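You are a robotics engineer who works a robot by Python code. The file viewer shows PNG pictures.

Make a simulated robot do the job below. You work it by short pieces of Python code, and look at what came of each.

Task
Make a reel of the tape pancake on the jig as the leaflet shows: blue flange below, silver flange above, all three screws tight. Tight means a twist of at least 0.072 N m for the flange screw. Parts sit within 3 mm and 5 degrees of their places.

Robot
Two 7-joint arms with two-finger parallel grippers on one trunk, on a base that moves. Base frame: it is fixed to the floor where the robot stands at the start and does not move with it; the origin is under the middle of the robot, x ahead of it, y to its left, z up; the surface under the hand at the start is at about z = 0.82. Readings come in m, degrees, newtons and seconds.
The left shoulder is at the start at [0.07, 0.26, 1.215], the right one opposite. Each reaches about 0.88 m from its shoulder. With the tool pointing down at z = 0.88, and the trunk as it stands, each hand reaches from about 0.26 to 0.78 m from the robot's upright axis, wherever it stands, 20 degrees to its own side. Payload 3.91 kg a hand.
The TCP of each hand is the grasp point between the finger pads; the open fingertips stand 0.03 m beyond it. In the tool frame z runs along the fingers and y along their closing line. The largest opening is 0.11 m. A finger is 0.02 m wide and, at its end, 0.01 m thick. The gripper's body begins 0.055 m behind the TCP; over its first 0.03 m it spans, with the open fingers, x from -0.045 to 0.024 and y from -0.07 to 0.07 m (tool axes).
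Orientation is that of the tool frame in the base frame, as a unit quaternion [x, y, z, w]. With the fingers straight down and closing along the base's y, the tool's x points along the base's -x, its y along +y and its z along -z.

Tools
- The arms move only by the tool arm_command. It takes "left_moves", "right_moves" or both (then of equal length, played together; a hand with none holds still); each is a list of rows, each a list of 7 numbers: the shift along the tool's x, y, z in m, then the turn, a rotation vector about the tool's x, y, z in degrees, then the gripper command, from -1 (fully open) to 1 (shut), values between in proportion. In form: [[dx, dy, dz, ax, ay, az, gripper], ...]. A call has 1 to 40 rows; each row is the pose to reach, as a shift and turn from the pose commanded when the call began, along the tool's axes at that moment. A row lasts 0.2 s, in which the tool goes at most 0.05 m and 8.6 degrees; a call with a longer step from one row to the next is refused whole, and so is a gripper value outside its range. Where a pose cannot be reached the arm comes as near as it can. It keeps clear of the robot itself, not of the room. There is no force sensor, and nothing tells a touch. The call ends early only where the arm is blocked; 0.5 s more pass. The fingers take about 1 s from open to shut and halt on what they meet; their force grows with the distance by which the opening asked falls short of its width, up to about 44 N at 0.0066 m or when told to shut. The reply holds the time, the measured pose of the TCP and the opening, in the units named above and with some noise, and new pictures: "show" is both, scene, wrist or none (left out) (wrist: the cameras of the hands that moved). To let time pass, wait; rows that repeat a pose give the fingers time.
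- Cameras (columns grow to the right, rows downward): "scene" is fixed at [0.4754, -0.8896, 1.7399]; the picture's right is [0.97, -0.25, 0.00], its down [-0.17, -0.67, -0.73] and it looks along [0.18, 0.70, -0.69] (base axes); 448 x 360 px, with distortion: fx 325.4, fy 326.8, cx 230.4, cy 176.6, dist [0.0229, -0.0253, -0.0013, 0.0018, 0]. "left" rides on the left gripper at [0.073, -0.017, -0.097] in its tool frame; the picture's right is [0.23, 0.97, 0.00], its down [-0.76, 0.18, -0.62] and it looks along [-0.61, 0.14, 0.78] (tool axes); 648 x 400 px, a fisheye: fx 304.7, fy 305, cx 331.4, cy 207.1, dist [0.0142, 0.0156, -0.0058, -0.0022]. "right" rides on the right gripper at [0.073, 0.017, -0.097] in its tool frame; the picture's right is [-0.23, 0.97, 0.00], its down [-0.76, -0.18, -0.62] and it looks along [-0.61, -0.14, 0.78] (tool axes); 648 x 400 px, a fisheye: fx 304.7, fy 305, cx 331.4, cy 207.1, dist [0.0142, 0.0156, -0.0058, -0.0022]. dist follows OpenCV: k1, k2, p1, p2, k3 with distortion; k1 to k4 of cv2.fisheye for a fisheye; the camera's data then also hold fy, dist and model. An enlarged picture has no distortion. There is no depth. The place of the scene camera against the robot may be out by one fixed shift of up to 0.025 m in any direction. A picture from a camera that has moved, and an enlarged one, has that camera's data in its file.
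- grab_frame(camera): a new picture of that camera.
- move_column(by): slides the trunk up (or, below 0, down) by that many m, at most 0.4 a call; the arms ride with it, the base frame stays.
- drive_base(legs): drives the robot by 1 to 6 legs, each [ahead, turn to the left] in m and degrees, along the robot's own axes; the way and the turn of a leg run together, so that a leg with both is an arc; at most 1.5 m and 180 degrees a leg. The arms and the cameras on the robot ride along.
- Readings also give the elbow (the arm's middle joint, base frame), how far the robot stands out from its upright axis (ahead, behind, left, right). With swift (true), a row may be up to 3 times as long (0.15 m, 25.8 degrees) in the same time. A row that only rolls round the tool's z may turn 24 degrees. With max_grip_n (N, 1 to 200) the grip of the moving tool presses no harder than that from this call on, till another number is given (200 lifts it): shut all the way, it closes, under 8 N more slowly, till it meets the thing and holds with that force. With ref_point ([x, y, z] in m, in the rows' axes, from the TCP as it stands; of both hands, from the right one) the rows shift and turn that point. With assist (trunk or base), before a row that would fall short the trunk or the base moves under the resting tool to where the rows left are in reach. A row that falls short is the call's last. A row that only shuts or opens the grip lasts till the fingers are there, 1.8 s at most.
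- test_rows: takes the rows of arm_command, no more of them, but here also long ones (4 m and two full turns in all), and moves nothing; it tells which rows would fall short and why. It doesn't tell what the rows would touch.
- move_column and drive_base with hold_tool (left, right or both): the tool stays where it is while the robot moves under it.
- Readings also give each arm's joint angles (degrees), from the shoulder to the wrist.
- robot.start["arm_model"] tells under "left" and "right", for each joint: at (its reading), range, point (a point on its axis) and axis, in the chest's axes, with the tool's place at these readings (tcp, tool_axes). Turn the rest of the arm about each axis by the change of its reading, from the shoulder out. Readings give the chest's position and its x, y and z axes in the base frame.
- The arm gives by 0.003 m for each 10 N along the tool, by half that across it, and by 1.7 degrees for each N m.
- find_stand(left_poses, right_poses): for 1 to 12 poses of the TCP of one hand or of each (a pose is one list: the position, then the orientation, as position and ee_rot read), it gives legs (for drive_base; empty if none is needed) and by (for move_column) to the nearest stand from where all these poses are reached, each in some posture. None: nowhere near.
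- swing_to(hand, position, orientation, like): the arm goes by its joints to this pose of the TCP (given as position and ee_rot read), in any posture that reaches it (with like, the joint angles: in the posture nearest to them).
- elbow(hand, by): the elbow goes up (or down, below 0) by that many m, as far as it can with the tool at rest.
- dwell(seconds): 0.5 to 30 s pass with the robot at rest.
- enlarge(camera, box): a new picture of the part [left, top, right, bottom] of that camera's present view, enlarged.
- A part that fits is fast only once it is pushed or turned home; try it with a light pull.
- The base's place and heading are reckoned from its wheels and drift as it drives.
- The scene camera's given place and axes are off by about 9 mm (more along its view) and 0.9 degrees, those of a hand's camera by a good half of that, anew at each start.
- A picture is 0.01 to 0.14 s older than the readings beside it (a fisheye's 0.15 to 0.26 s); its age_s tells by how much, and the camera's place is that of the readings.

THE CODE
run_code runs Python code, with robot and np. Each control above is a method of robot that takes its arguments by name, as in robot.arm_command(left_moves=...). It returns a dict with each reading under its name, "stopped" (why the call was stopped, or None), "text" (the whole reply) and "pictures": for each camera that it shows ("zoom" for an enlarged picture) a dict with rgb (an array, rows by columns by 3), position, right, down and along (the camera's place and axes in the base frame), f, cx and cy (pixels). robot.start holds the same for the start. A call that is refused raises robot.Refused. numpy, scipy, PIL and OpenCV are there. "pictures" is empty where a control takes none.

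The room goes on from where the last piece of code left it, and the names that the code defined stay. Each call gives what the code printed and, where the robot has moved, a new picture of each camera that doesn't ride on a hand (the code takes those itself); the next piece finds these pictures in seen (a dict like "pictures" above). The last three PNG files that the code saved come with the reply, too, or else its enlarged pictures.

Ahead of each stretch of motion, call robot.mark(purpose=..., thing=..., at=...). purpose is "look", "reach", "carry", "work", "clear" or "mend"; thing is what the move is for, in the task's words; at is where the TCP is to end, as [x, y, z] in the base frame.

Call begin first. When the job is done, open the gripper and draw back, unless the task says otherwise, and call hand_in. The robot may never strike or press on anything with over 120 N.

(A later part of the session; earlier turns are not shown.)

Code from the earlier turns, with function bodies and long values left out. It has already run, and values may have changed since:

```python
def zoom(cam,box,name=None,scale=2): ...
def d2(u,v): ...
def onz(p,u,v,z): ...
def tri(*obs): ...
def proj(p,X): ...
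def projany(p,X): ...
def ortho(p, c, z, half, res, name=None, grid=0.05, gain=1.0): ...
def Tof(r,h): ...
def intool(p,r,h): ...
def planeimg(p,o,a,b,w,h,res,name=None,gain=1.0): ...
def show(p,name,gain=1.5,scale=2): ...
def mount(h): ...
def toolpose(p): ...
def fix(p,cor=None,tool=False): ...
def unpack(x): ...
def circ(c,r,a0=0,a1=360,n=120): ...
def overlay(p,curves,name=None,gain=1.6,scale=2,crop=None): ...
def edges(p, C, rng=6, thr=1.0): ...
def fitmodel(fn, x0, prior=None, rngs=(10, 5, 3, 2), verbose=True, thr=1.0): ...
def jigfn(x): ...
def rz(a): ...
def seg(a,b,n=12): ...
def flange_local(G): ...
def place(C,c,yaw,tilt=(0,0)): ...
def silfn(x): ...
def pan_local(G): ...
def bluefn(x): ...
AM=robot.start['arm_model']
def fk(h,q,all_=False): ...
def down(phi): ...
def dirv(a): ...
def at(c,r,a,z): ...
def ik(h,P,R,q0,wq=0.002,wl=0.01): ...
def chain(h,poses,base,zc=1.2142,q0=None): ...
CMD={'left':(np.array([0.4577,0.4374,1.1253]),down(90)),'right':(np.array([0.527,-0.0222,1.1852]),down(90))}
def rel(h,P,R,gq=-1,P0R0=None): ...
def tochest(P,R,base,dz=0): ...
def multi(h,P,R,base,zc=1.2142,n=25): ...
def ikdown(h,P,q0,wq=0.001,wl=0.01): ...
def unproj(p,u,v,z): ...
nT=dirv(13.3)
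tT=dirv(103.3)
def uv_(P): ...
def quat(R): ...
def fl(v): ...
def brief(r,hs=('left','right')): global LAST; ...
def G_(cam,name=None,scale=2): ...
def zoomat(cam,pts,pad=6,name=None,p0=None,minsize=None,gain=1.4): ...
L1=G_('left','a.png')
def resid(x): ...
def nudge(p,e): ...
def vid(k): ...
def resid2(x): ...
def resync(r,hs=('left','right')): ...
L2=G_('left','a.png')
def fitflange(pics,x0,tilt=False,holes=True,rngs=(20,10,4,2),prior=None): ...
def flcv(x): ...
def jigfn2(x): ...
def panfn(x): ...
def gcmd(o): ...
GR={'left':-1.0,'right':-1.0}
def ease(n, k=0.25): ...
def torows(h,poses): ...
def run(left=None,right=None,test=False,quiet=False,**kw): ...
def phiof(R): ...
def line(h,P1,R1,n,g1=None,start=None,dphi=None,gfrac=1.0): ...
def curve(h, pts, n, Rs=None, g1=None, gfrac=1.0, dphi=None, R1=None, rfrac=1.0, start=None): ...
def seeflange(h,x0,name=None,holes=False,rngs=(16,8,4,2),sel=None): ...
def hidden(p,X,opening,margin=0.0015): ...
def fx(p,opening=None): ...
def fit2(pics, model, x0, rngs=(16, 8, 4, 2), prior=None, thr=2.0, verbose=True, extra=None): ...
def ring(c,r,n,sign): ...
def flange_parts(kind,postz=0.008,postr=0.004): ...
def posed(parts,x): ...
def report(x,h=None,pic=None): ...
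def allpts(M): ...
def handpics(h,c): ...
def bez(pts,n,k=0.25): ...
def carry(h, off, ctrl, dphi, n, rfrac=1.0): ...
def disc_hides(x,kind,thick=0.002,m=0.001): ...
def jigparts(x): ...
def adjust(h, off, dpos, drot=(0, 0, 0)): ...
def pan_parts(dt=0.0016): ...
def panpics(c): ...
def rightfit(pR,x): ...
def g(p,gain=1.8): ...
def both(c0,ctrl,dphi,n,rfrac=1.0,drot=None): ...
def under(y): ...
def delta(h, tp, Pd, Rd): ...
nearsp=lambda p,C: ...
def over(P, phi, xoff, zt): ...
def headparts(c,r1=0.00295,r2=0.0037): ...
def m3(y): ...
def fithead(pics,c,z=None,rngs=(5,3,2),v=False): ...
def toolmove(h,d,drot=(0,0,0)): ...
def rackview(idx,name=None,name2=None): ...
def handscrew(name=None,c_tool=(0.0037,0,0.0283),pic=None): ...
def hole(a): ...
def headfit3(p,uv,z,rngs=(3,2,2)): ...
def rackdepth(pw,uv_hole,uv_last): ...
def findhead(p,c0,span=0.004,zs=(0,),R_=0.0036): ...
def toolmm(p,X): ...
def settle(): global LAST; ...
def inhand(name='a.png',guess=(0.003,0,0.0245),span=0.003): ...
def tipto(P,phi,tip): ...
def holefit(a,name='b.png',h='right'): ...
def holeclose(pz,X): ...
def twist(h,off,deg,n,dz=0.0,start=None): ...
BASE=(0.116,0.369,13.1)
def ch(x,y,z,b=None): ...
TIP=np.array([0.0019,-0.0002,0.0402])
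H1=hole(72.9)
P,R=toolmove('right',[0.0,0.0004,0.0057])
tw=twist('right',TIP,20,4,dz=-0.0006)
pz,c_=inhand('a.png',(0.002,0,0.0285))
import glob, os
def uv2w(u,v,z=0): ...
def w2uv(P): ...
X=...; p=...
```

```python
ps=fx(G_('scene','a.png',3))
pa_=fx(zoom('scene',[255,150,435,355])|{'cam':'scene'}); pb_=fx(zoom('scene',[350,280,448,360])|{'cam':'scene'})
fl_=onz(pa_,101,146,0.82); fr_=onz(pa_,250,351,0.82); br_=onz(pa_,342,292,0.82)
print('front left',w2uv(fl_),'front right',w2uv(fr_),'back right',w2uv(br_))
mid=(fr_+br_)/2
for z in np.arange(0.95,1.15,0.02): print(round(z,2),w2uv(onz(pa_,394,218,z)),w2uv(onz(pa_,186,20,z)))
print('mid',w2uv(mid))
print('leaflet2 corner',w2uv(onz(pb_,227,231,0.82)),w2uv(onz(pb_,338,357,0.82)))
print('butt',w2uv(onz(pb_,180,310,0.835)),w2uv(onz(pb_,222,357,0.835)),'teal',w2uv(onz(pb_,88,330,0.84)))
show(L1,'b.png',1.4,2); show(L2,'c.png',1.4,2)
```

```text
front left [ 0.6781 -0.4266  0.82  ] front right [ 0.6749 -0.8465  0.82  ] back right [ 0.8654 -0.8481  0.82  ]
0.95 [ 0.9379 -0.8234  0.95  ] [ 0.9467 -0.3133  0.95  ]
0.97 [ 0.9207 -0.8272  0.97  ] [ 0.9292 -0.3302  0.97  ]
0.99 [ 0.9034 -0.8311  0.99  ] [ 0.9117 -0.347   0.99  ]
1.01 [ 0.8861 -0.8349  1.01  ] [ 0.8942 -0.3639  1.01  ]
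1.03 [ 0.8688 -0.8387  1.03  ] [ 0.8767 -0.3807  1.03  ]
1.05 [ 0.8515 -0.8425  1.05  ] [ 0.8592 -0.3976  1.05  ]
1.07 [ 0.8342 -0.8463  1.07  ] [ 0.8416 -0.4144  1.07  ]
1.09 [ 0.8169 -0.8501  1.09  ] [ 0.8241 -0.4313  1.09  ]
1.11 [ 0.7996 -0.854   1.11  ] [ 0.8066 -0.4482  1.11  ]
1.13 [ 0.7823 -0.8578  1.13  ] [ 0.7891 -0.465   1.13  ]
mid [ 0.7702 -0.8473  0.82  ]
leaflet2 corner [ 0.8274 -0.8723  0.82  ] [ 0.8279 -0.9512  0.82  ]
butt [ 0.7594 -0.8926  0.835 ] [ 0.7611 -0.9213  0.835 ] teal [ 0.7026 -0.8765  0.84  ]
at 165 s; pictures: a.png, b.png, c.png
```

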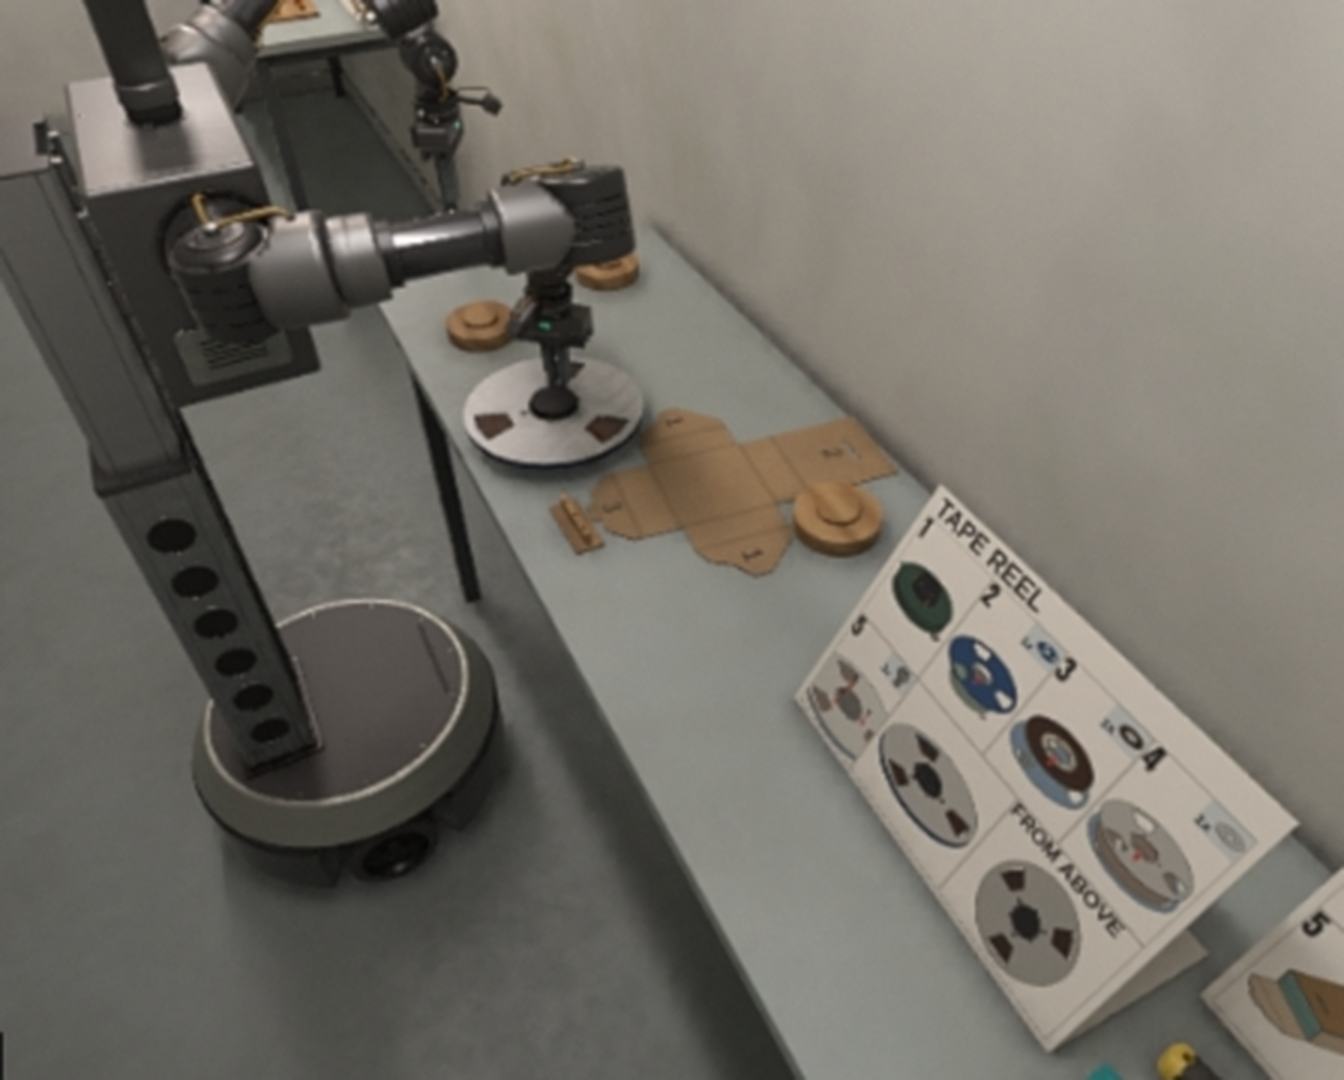

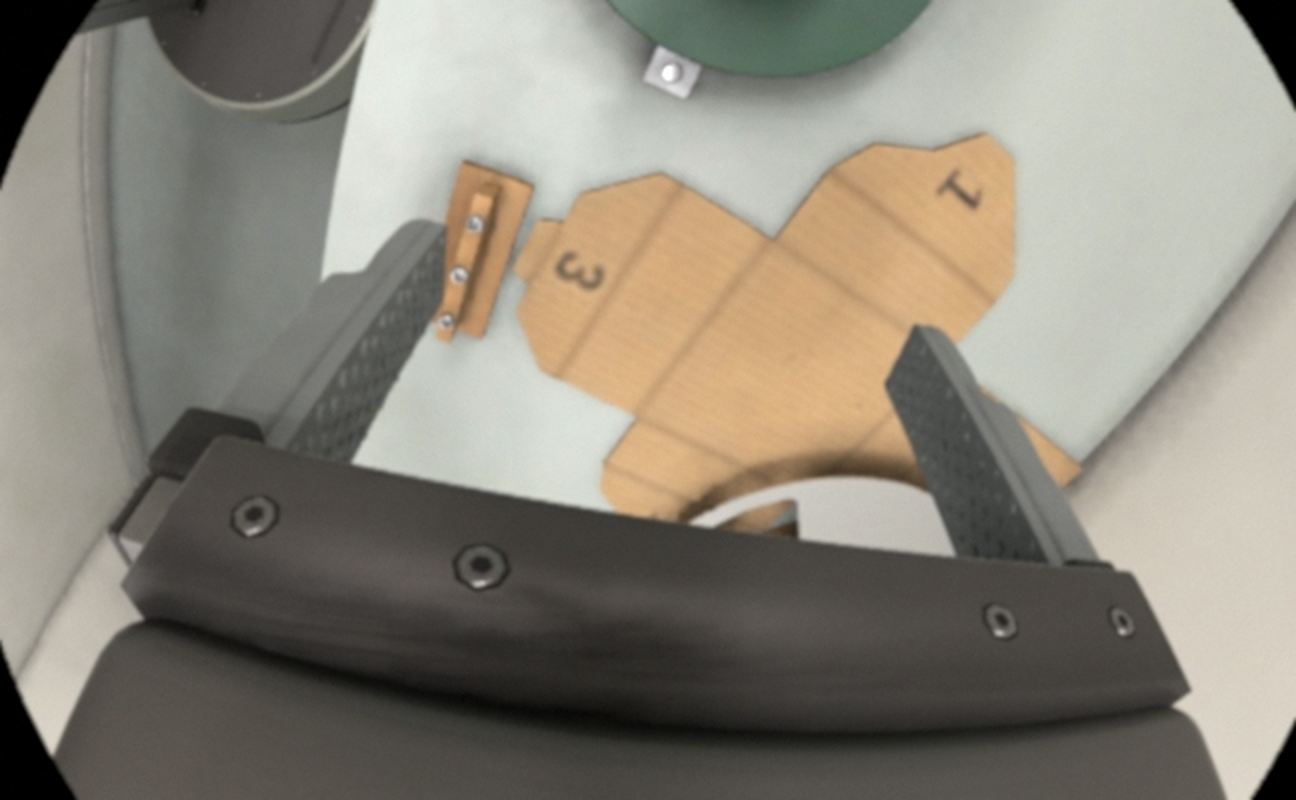

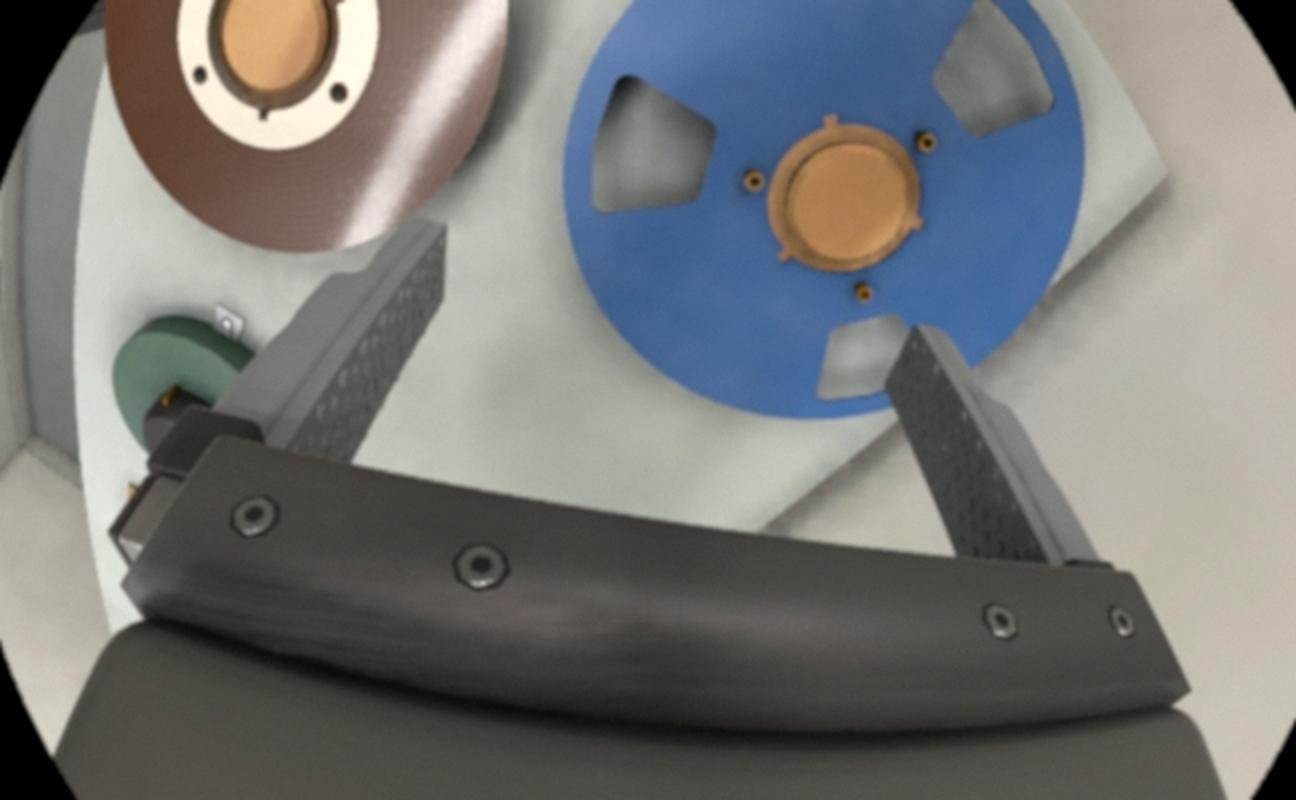

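```python
P0,R0=CMD['right']; go=gcmd(0.0125)
RP=ch(0.44,-0.29,1.03)
a=[(P0,R0,go)]+line('right',P0+[0,0,0.016],R0,3,start=(P0,R0,go))
robot.mark(purpose='clear',thing='third flange screw',at=fl(RP))
r=run(right=a)
q0=G_('right'); pz=fx(zoomat('right',circ(H1+[0.001,0,0.005],0.013),4,'a.png',p0=q0,gain=1.6))
P1,R1=CMD['right']
pa=curve('right',[P1+[0,0.002,0.07],RP+[0,0.06,0],RP],12,dphi=(BASE[2]+180)-phiof(R1))
g0=GR['right']; pa=[(p,R,g0+(gcmd(0.052)-g0)*np.clip((i-3)/6,0,1)) for i,(p,R,_) in enumerate(pa)]
r=run(right=pa,max_grip_n=25)
settle(); show(G_('right'),'b.png',1.2)
print(LAST['stands out'],LAST['right_elbow'])
```

```text
t 167.0 stopped None
right [0.5881 0.3728 0.9067] phi 152.3 z [-0.003  0.001 -1.   ] open 0.0121 [98.1, 13.8, -112.0, 109.1, -68.5, 1.1, 135.0] err mm [-0.9 -1.3  0.1]
t 169.7 stopped None
right [0.6105 0.1859 1.0294] phi -166.7 z [-0.     0.003 -1.   ] open 0.0516 [121.3, 42.8, -118.2, 125.2, -72.1, 15.0, 79.0] err mm [ 0.2 -0.4 -0.6]
[0.529, 0.284, 0.533, 0.575] [0.5498, -0.0407, 1.3551]
at 170 s; pictures: scene, a.png, b.png
```

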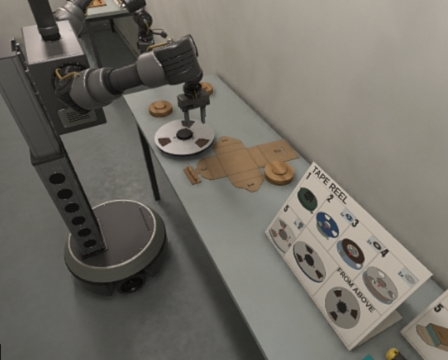

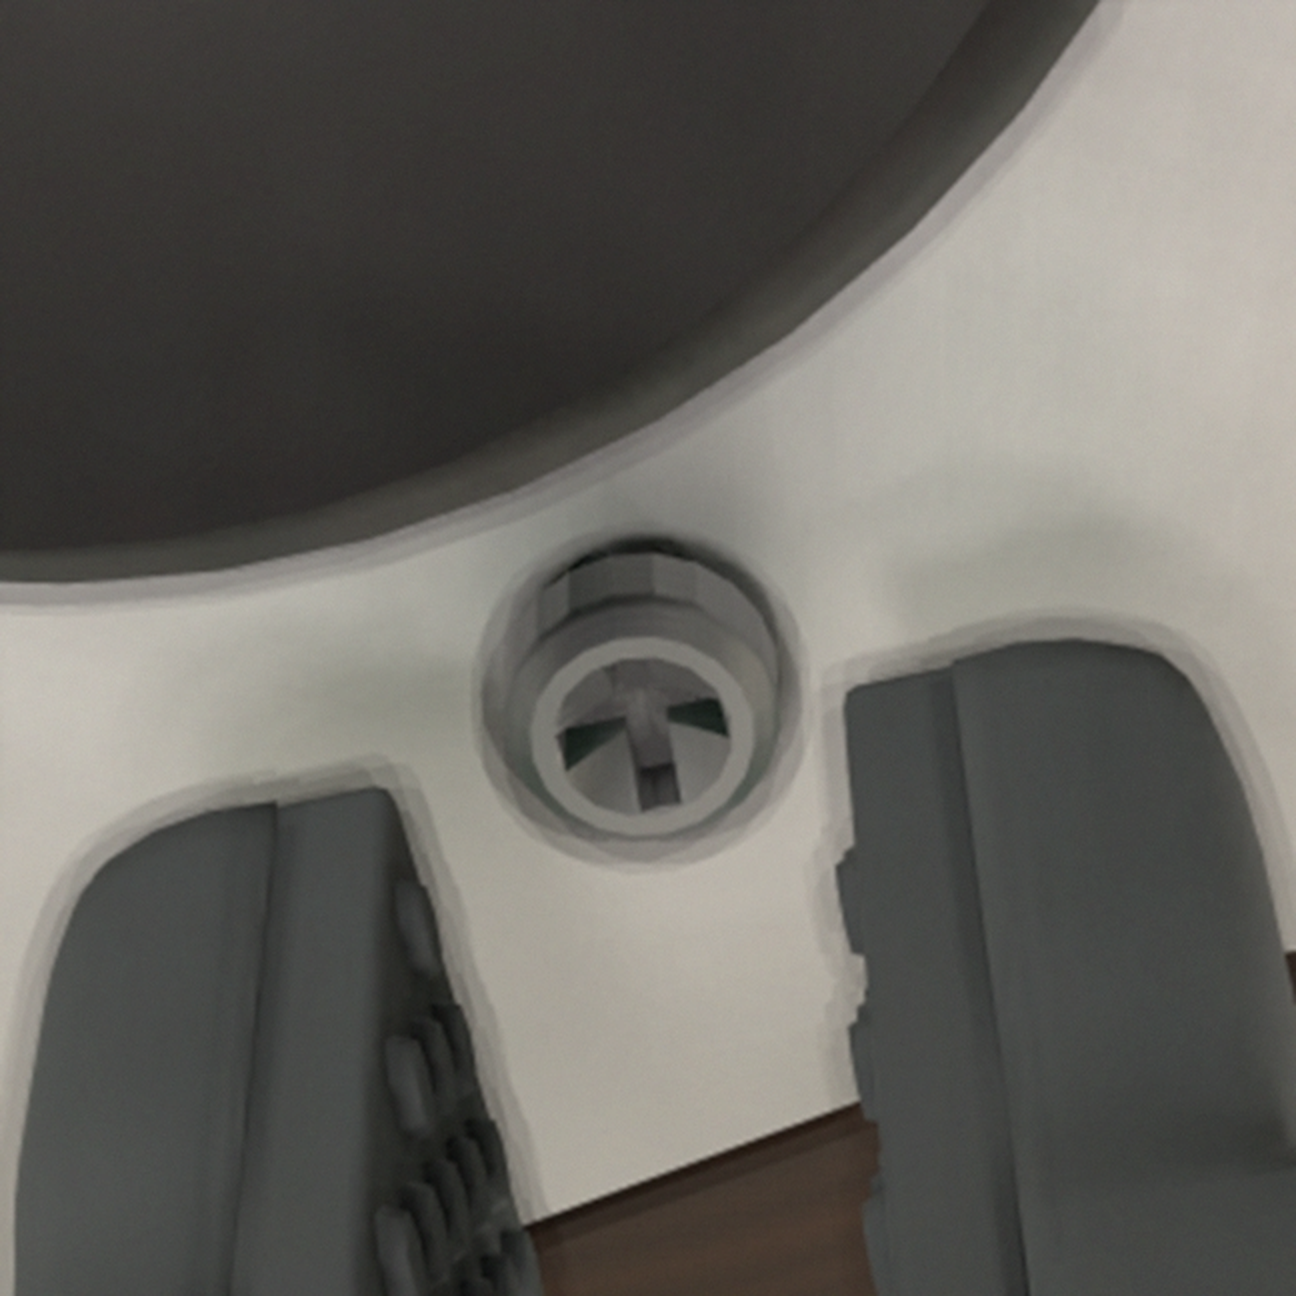

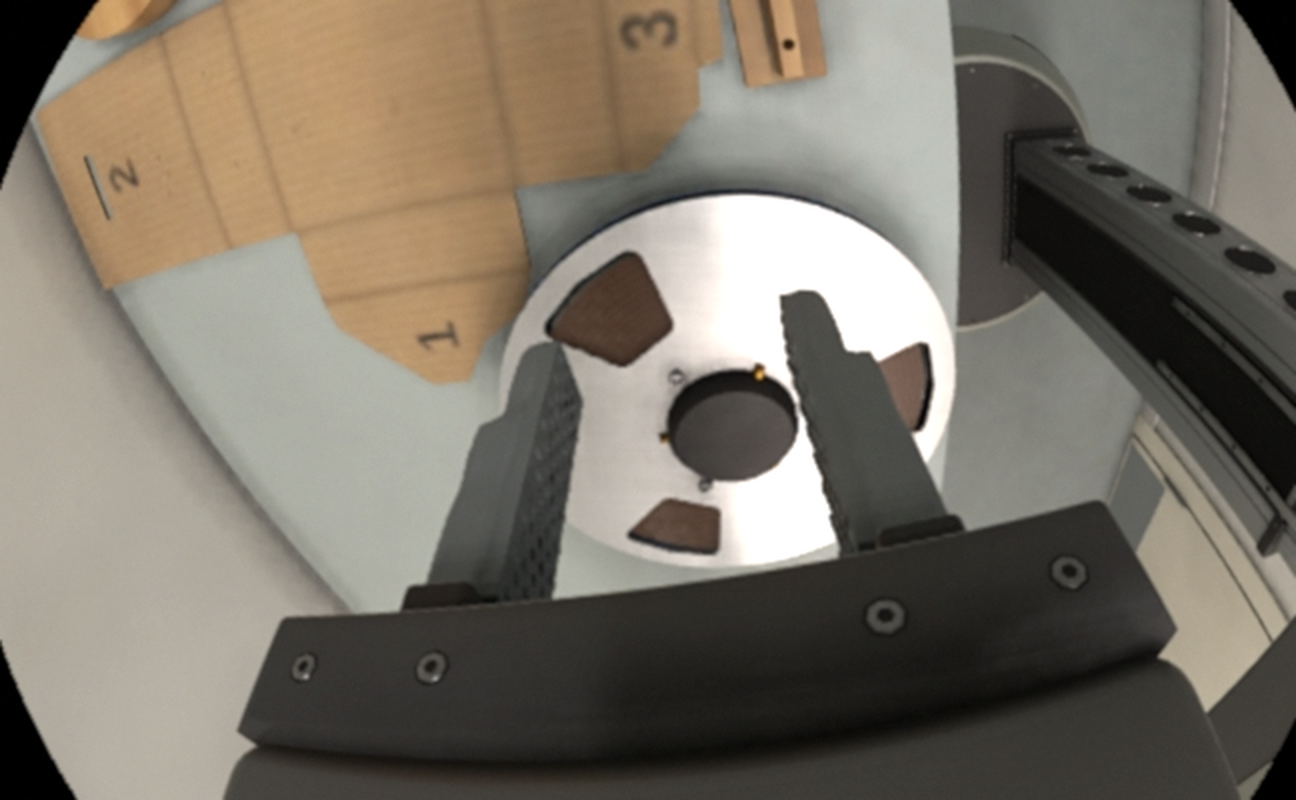

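```python
def drive(legs):
    global BASE
    b0=LAST['robot x, y, heading']; C={h:(rz(b0[2]).T@(CMD[h][0]-[b0[0],b0[1],0]),rz(b0[2]).T@CMD[h][1]) for h in CMD}
    r=robot.drive_base(legs=legs); b=r['robot x, y, heading']; BASE=tuple(b)
    for h in C: CMD[h]=(np.array([b[0],b[1],0])+rz(b[2])@C[h][0],rz(b[2])@C[h][1])
    brief(r); print('base',b,w2uv([b[0],b[1],0])); 
    if r['stopped']: print(r['text'])
    return r
robot.mark(purpose='reach',thing='screwdriver',at=fl(uv2w(0.614,-1.037,1.03)))
r=drive([[0,-91.2],[1.08,0],[0,91.4]]); settle()
show(G_('right'),'a.png',1.2); show(G_('left'),'b.png',1.2)
```

```text
t 183.5 stopped None
left [ 0.6928 -0.332   1.0504] phi -104.0 z [ 0.001 -0.004 -1.   ] open 0.0 [122.9, 35.5, -115.1, 127.2, -69.8, 18.0, -29.3] err mm [ 2.9 -3.4  0.4]
right [ 0.8327 -0.8458  1.0294] phi -165.6 z [-0.     0.003 -1.   ] open 0.0516 [121.2, 42.9, -117.9, 125.4, -72.3, 15.0, 79.2] err mm [-0.5 -6.9 -0.6]
base [0.3341, -0.6703, 14.6] [ 0.1709 -0.7292  0.    ]
at 184 s; pictures: scene, a.png, b.png
```

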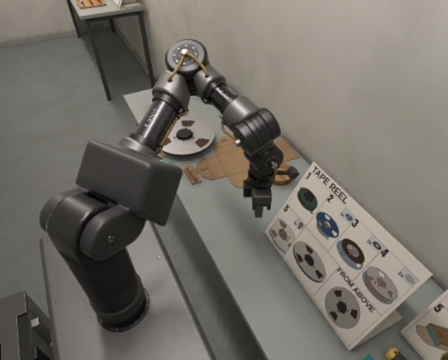

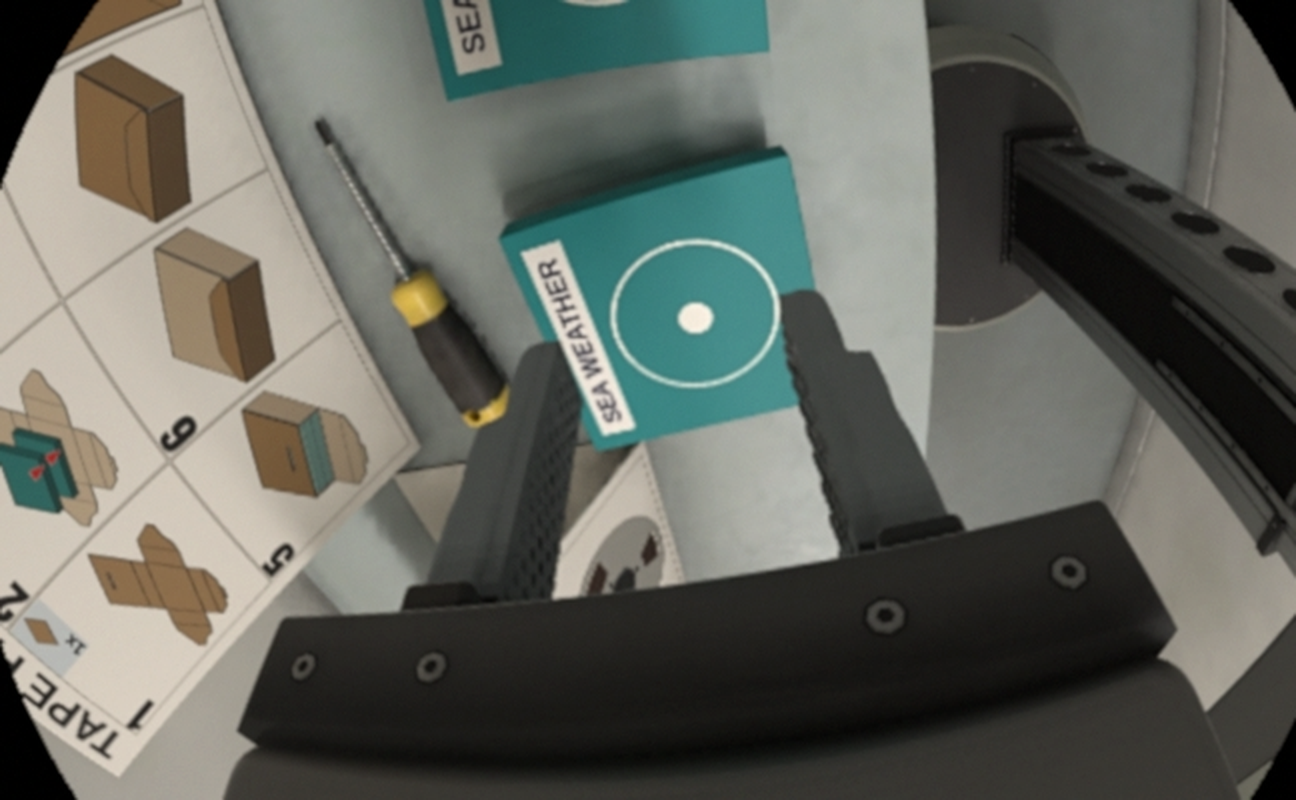

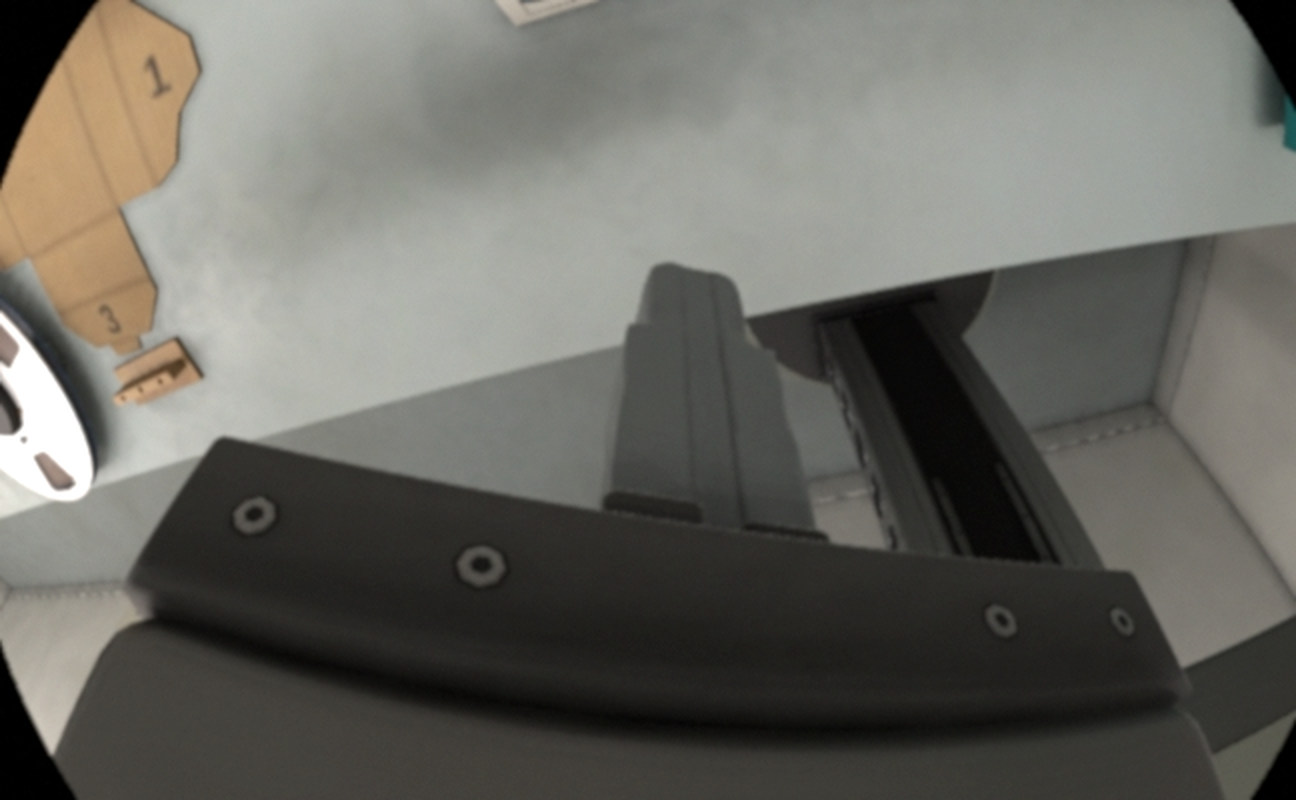

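```python
def resync_down(hs=('left','right')):
    for h in hs:
        t,R=Tof(LAST,h); CMD[h]=(t,down(phiof(R)))
resync_down(); print(CMD)
q0=G_('right'); SD0=fx(q0)
pz=fx(zoom('right',[140,45,290,225])|{'cam':'right'}); SD0z=pz; show(pz,'a.png',1.3)
print(np.asarray(pz['rgb']).shape)
for n_,uv,z in [('tip',(319,121),0.824),('collar',(407,279),0.832),('butt',(488,420),0.834),('teal a',(500,238),0.845),('teal b',(598,450),0.845),('teal a0',(509,222),0.82),('l2 a',(420,448),0.82),('l2 b',(216,0),0.82),('l1',(643,445),0.82)]:
    X=onz(SD0,*d2(*uv),z); print(n_,X.round(4),w2uv(X))
ortho(SD0,uv2w(0.76,-0.99),0.833,0.15,0.00025,'b.png',0.05,1.3);
```

```text
{'left': (array([ 0.6928, -0.3317,  1.0503]), array([[ 0.9703, -0.2421,  0.    ],
       [-0.2421, -0.9703,  0.    ],
       [ 0.    ,  0.    , -1.    ]])), 'right': (array([ 0.8326, -0.8456,  1.0296]), array([[ 0.2484, -0.9687,  0.    ],
       [-0.9687, -0.2484,  0.    ],
       [ 0.    ,  0.    , -1.    ]]))}
(648, 648, 3)
tip [ 0.9949 -0.8518  0.824 ] [ 0.7722 -1.0578  0.824 ]
collar [ 0.97   -0.7779  0.832 ] [ 0.765  -0.9802  0.832 ]
butt [ 0.942  -0.6856  0.834 ] [ 0.759  -0.8839  0.834 ]
teal a [ 0.9146 -0.8066  0.845 ] [ 0.7045 -0.9954  0.845 ]
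teal b [ 0.8742 -0.6722  0.845 ] [ 0.6961 -0.8552  0.845 ]
teal a0 [ 0.9155 -0.8048  0.82  ] [ 0.7058 -0.9939  0.82  ]
l2 a [ 0.9962 -0.6491  0.82  ] [ 0.8202 -0.8609  0.82  ]
l2 b [ 1.0244 -0.8968  0.82  ] [ 0.7906 -1.1084  0.82  ]
l1 [ 0.8472 -0.6549  0.82  ] [ 0.6738 -0.8323  0.82  ]
at 184 s; pictures: a.png, b.png
```

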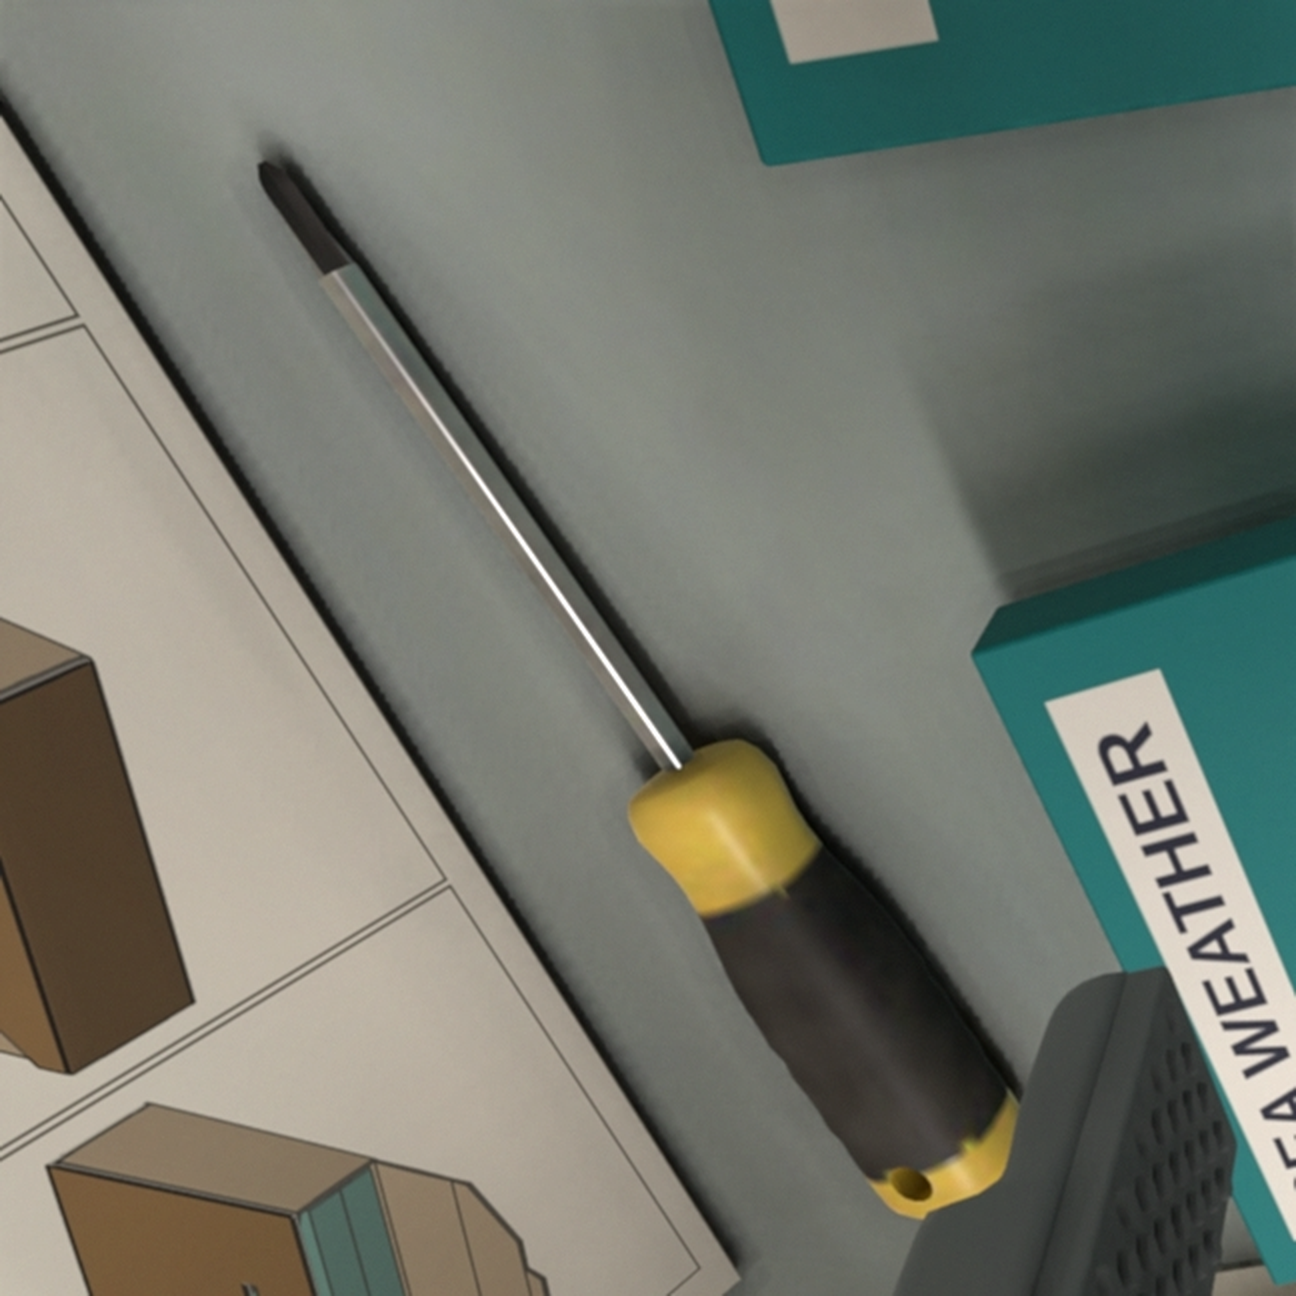

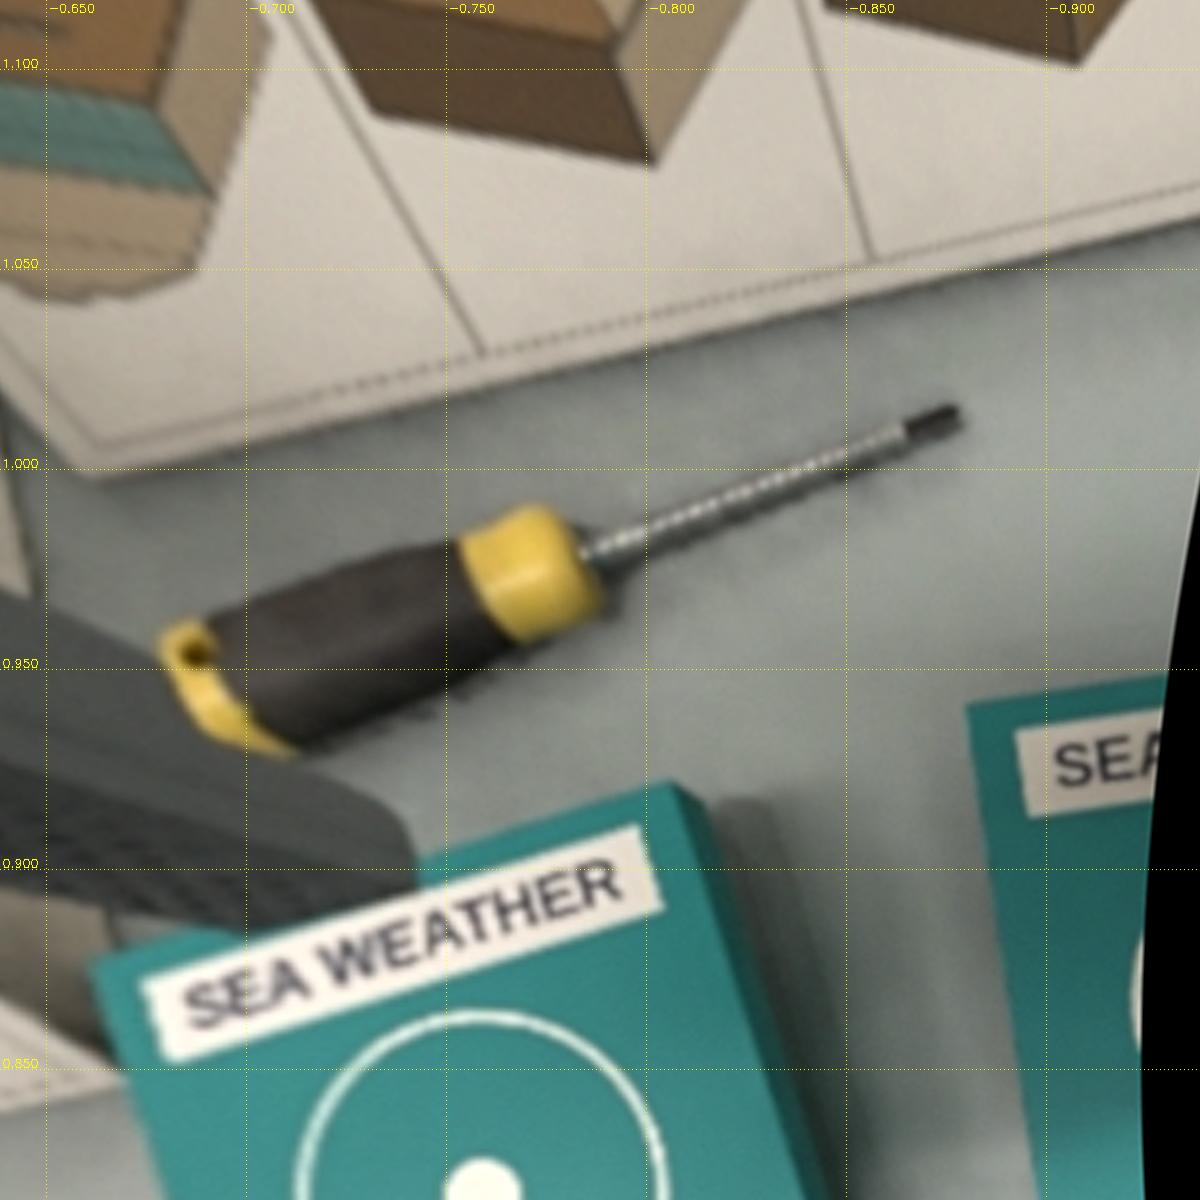

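```python
for n_,uv,z in [('tip',(263,164),0.835),('tip',(263,164),0.823),('bit',(337,271),0.835),('collar',(683,760),0.835),('yl',(700,913),0.835),('yr',(822,845),0.835),('butt l',(870,1180),0.835),('butt r',(1008,1090),0.835),('teal0',(1000,607),0.82),('teal1',(972,653),0.845),('l2',(740,1277),0.82),('l2',(0,100),0.82)]:
    X=onz(SD0z,*d2(*uv),z); print(n_,X.round(4),w2uv(X))
ortho(SD0z,[0.975,-0.78,0],0.835,(0.07,0.115),0.00018,'a.png',0.02,1.3);
pb2=fx(zoom('scene',[350,280,448,360])|{'cam':'scene'}); show(pb2,'b.png',1.3,2)
```

```text
tip [ 1.0135 -0.8782  0.835 ] [ 0.7843 -1.0878  0.835 ]
tip [ 1.0207 -0.8764  0.823 ] [ 0.7917 -1.0877  0.823 ]
bit [ 1.0081 -0.8642  0.835 ] [ 0.7822 -1.073   0.835 ]
collar [ 0.9763 -0.7858  0.835 ] [ 0.7694 -0.9893  0.835 ]
yl [ 0.9812 -0.7544  0.835 ] [ 0.7813 -0.9599  0.835 ]
yr [ 0.9549 -0.7693  0.835 ] [ 0.7523 -0.9684  0.835 ]
butt l [ 0.9613 -0.6899  0.835 ] [ 0.7768 -0.8926  0.835 ]
butt r [ 0.9284 -0.7142  0.835 ] [ 0.7392 -0.9086  0.835 ]
teal0 [ 0.9194 -0.8092  0.82  ] [ 0.7085 -0.999   0.82  ]
teal1 [ 0.9185 -0.8106  0.845 ] [ 0.7074 -1.0002  0.845 ]
l2 [ 1.0039 -0.648   0.82  ] [ 0.8279 -0.8616  0.82  ]
l2 [ 1.0587 -0.8836  0.82  ] [ 0.8271 -1.1035  0.82  ]
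at 184 s; pictures: a.png, b.png
```

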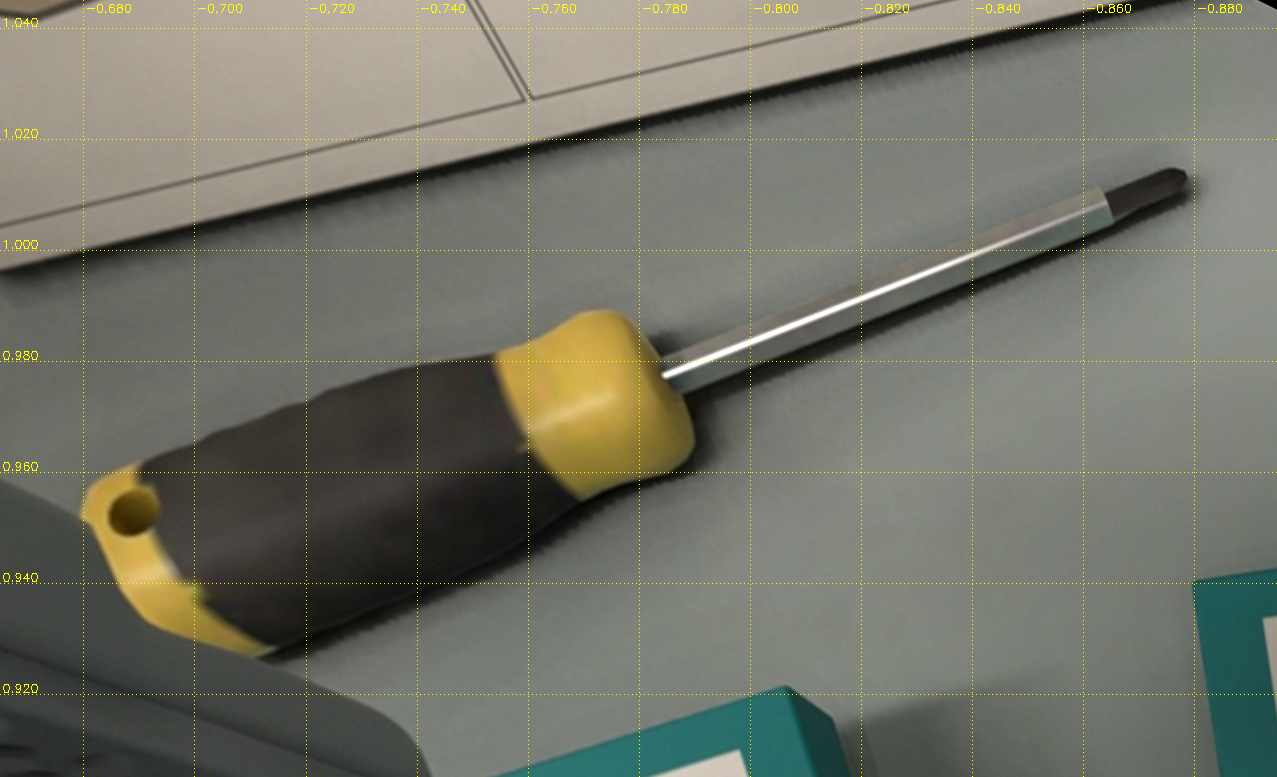

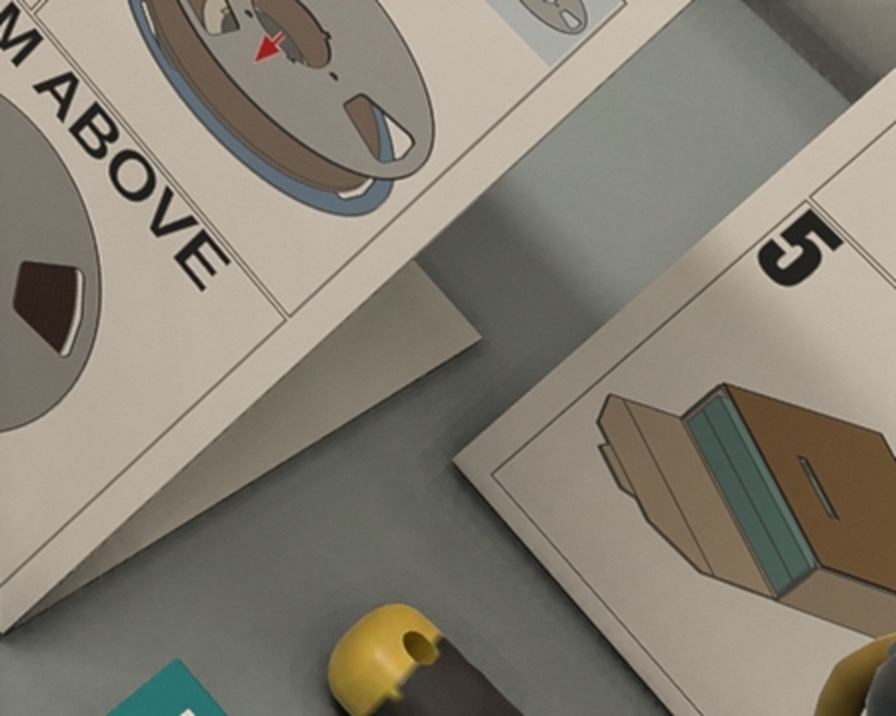

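```python
SDA=-68.1; SDC=np.array([0.9763,-0.7858,0.835]); GP=SDC-0.013*dirv(SDA)
Ph=np.array([GP[0],GP[1],0.900]); Rh=down(SDA-90)
pa=curve('right',[Ph+[-0.02,-0.01,0.10],Ph],10,R1=Rh)
run(right=pa,test=True)
chain('right',[('h',Ph,Rh),('g',Ph-[0,0,0.045],Rh)],BASE,q0=LAST['right_joint angles'])
robot.mark(purpose='reach',thing='screwdriver',at=fl(Ph))
r=run(right=pa); settle()
q0=G_('right','a.png'); SD1=fx(q0)
SD1z=fx(zoomat('right',[SDC-0.11*dirv(SDA),SDC+0.05*dirv(SDA)]+list(circ(GP,0.04,n=8)),4,'b.png',p0=q0))
```

```text
every row is in reach
right h          [  99.   26. -120.   82.  -65.   12.   49.] err 0.0000 elbow [ 0.84 -0.95  1.26]
right g          [  92.   26. -117.   78.  -65.    7.   46.] err 0.0000 elbow [ 0.84 -0.95  1.22]
t 186.4 stopped None
right [ 0.9713 -0.7717  0.8995] phi -158.2 z [-0.002  0.004 -1.   ] open 0.0516 [100.6, 24.7, -123.5, 82.5, -62.2, 13.3, 50.8] err mm [-0.2  2.  -0.5]
at 187 s; pictures: scene, a.png, b.png
```

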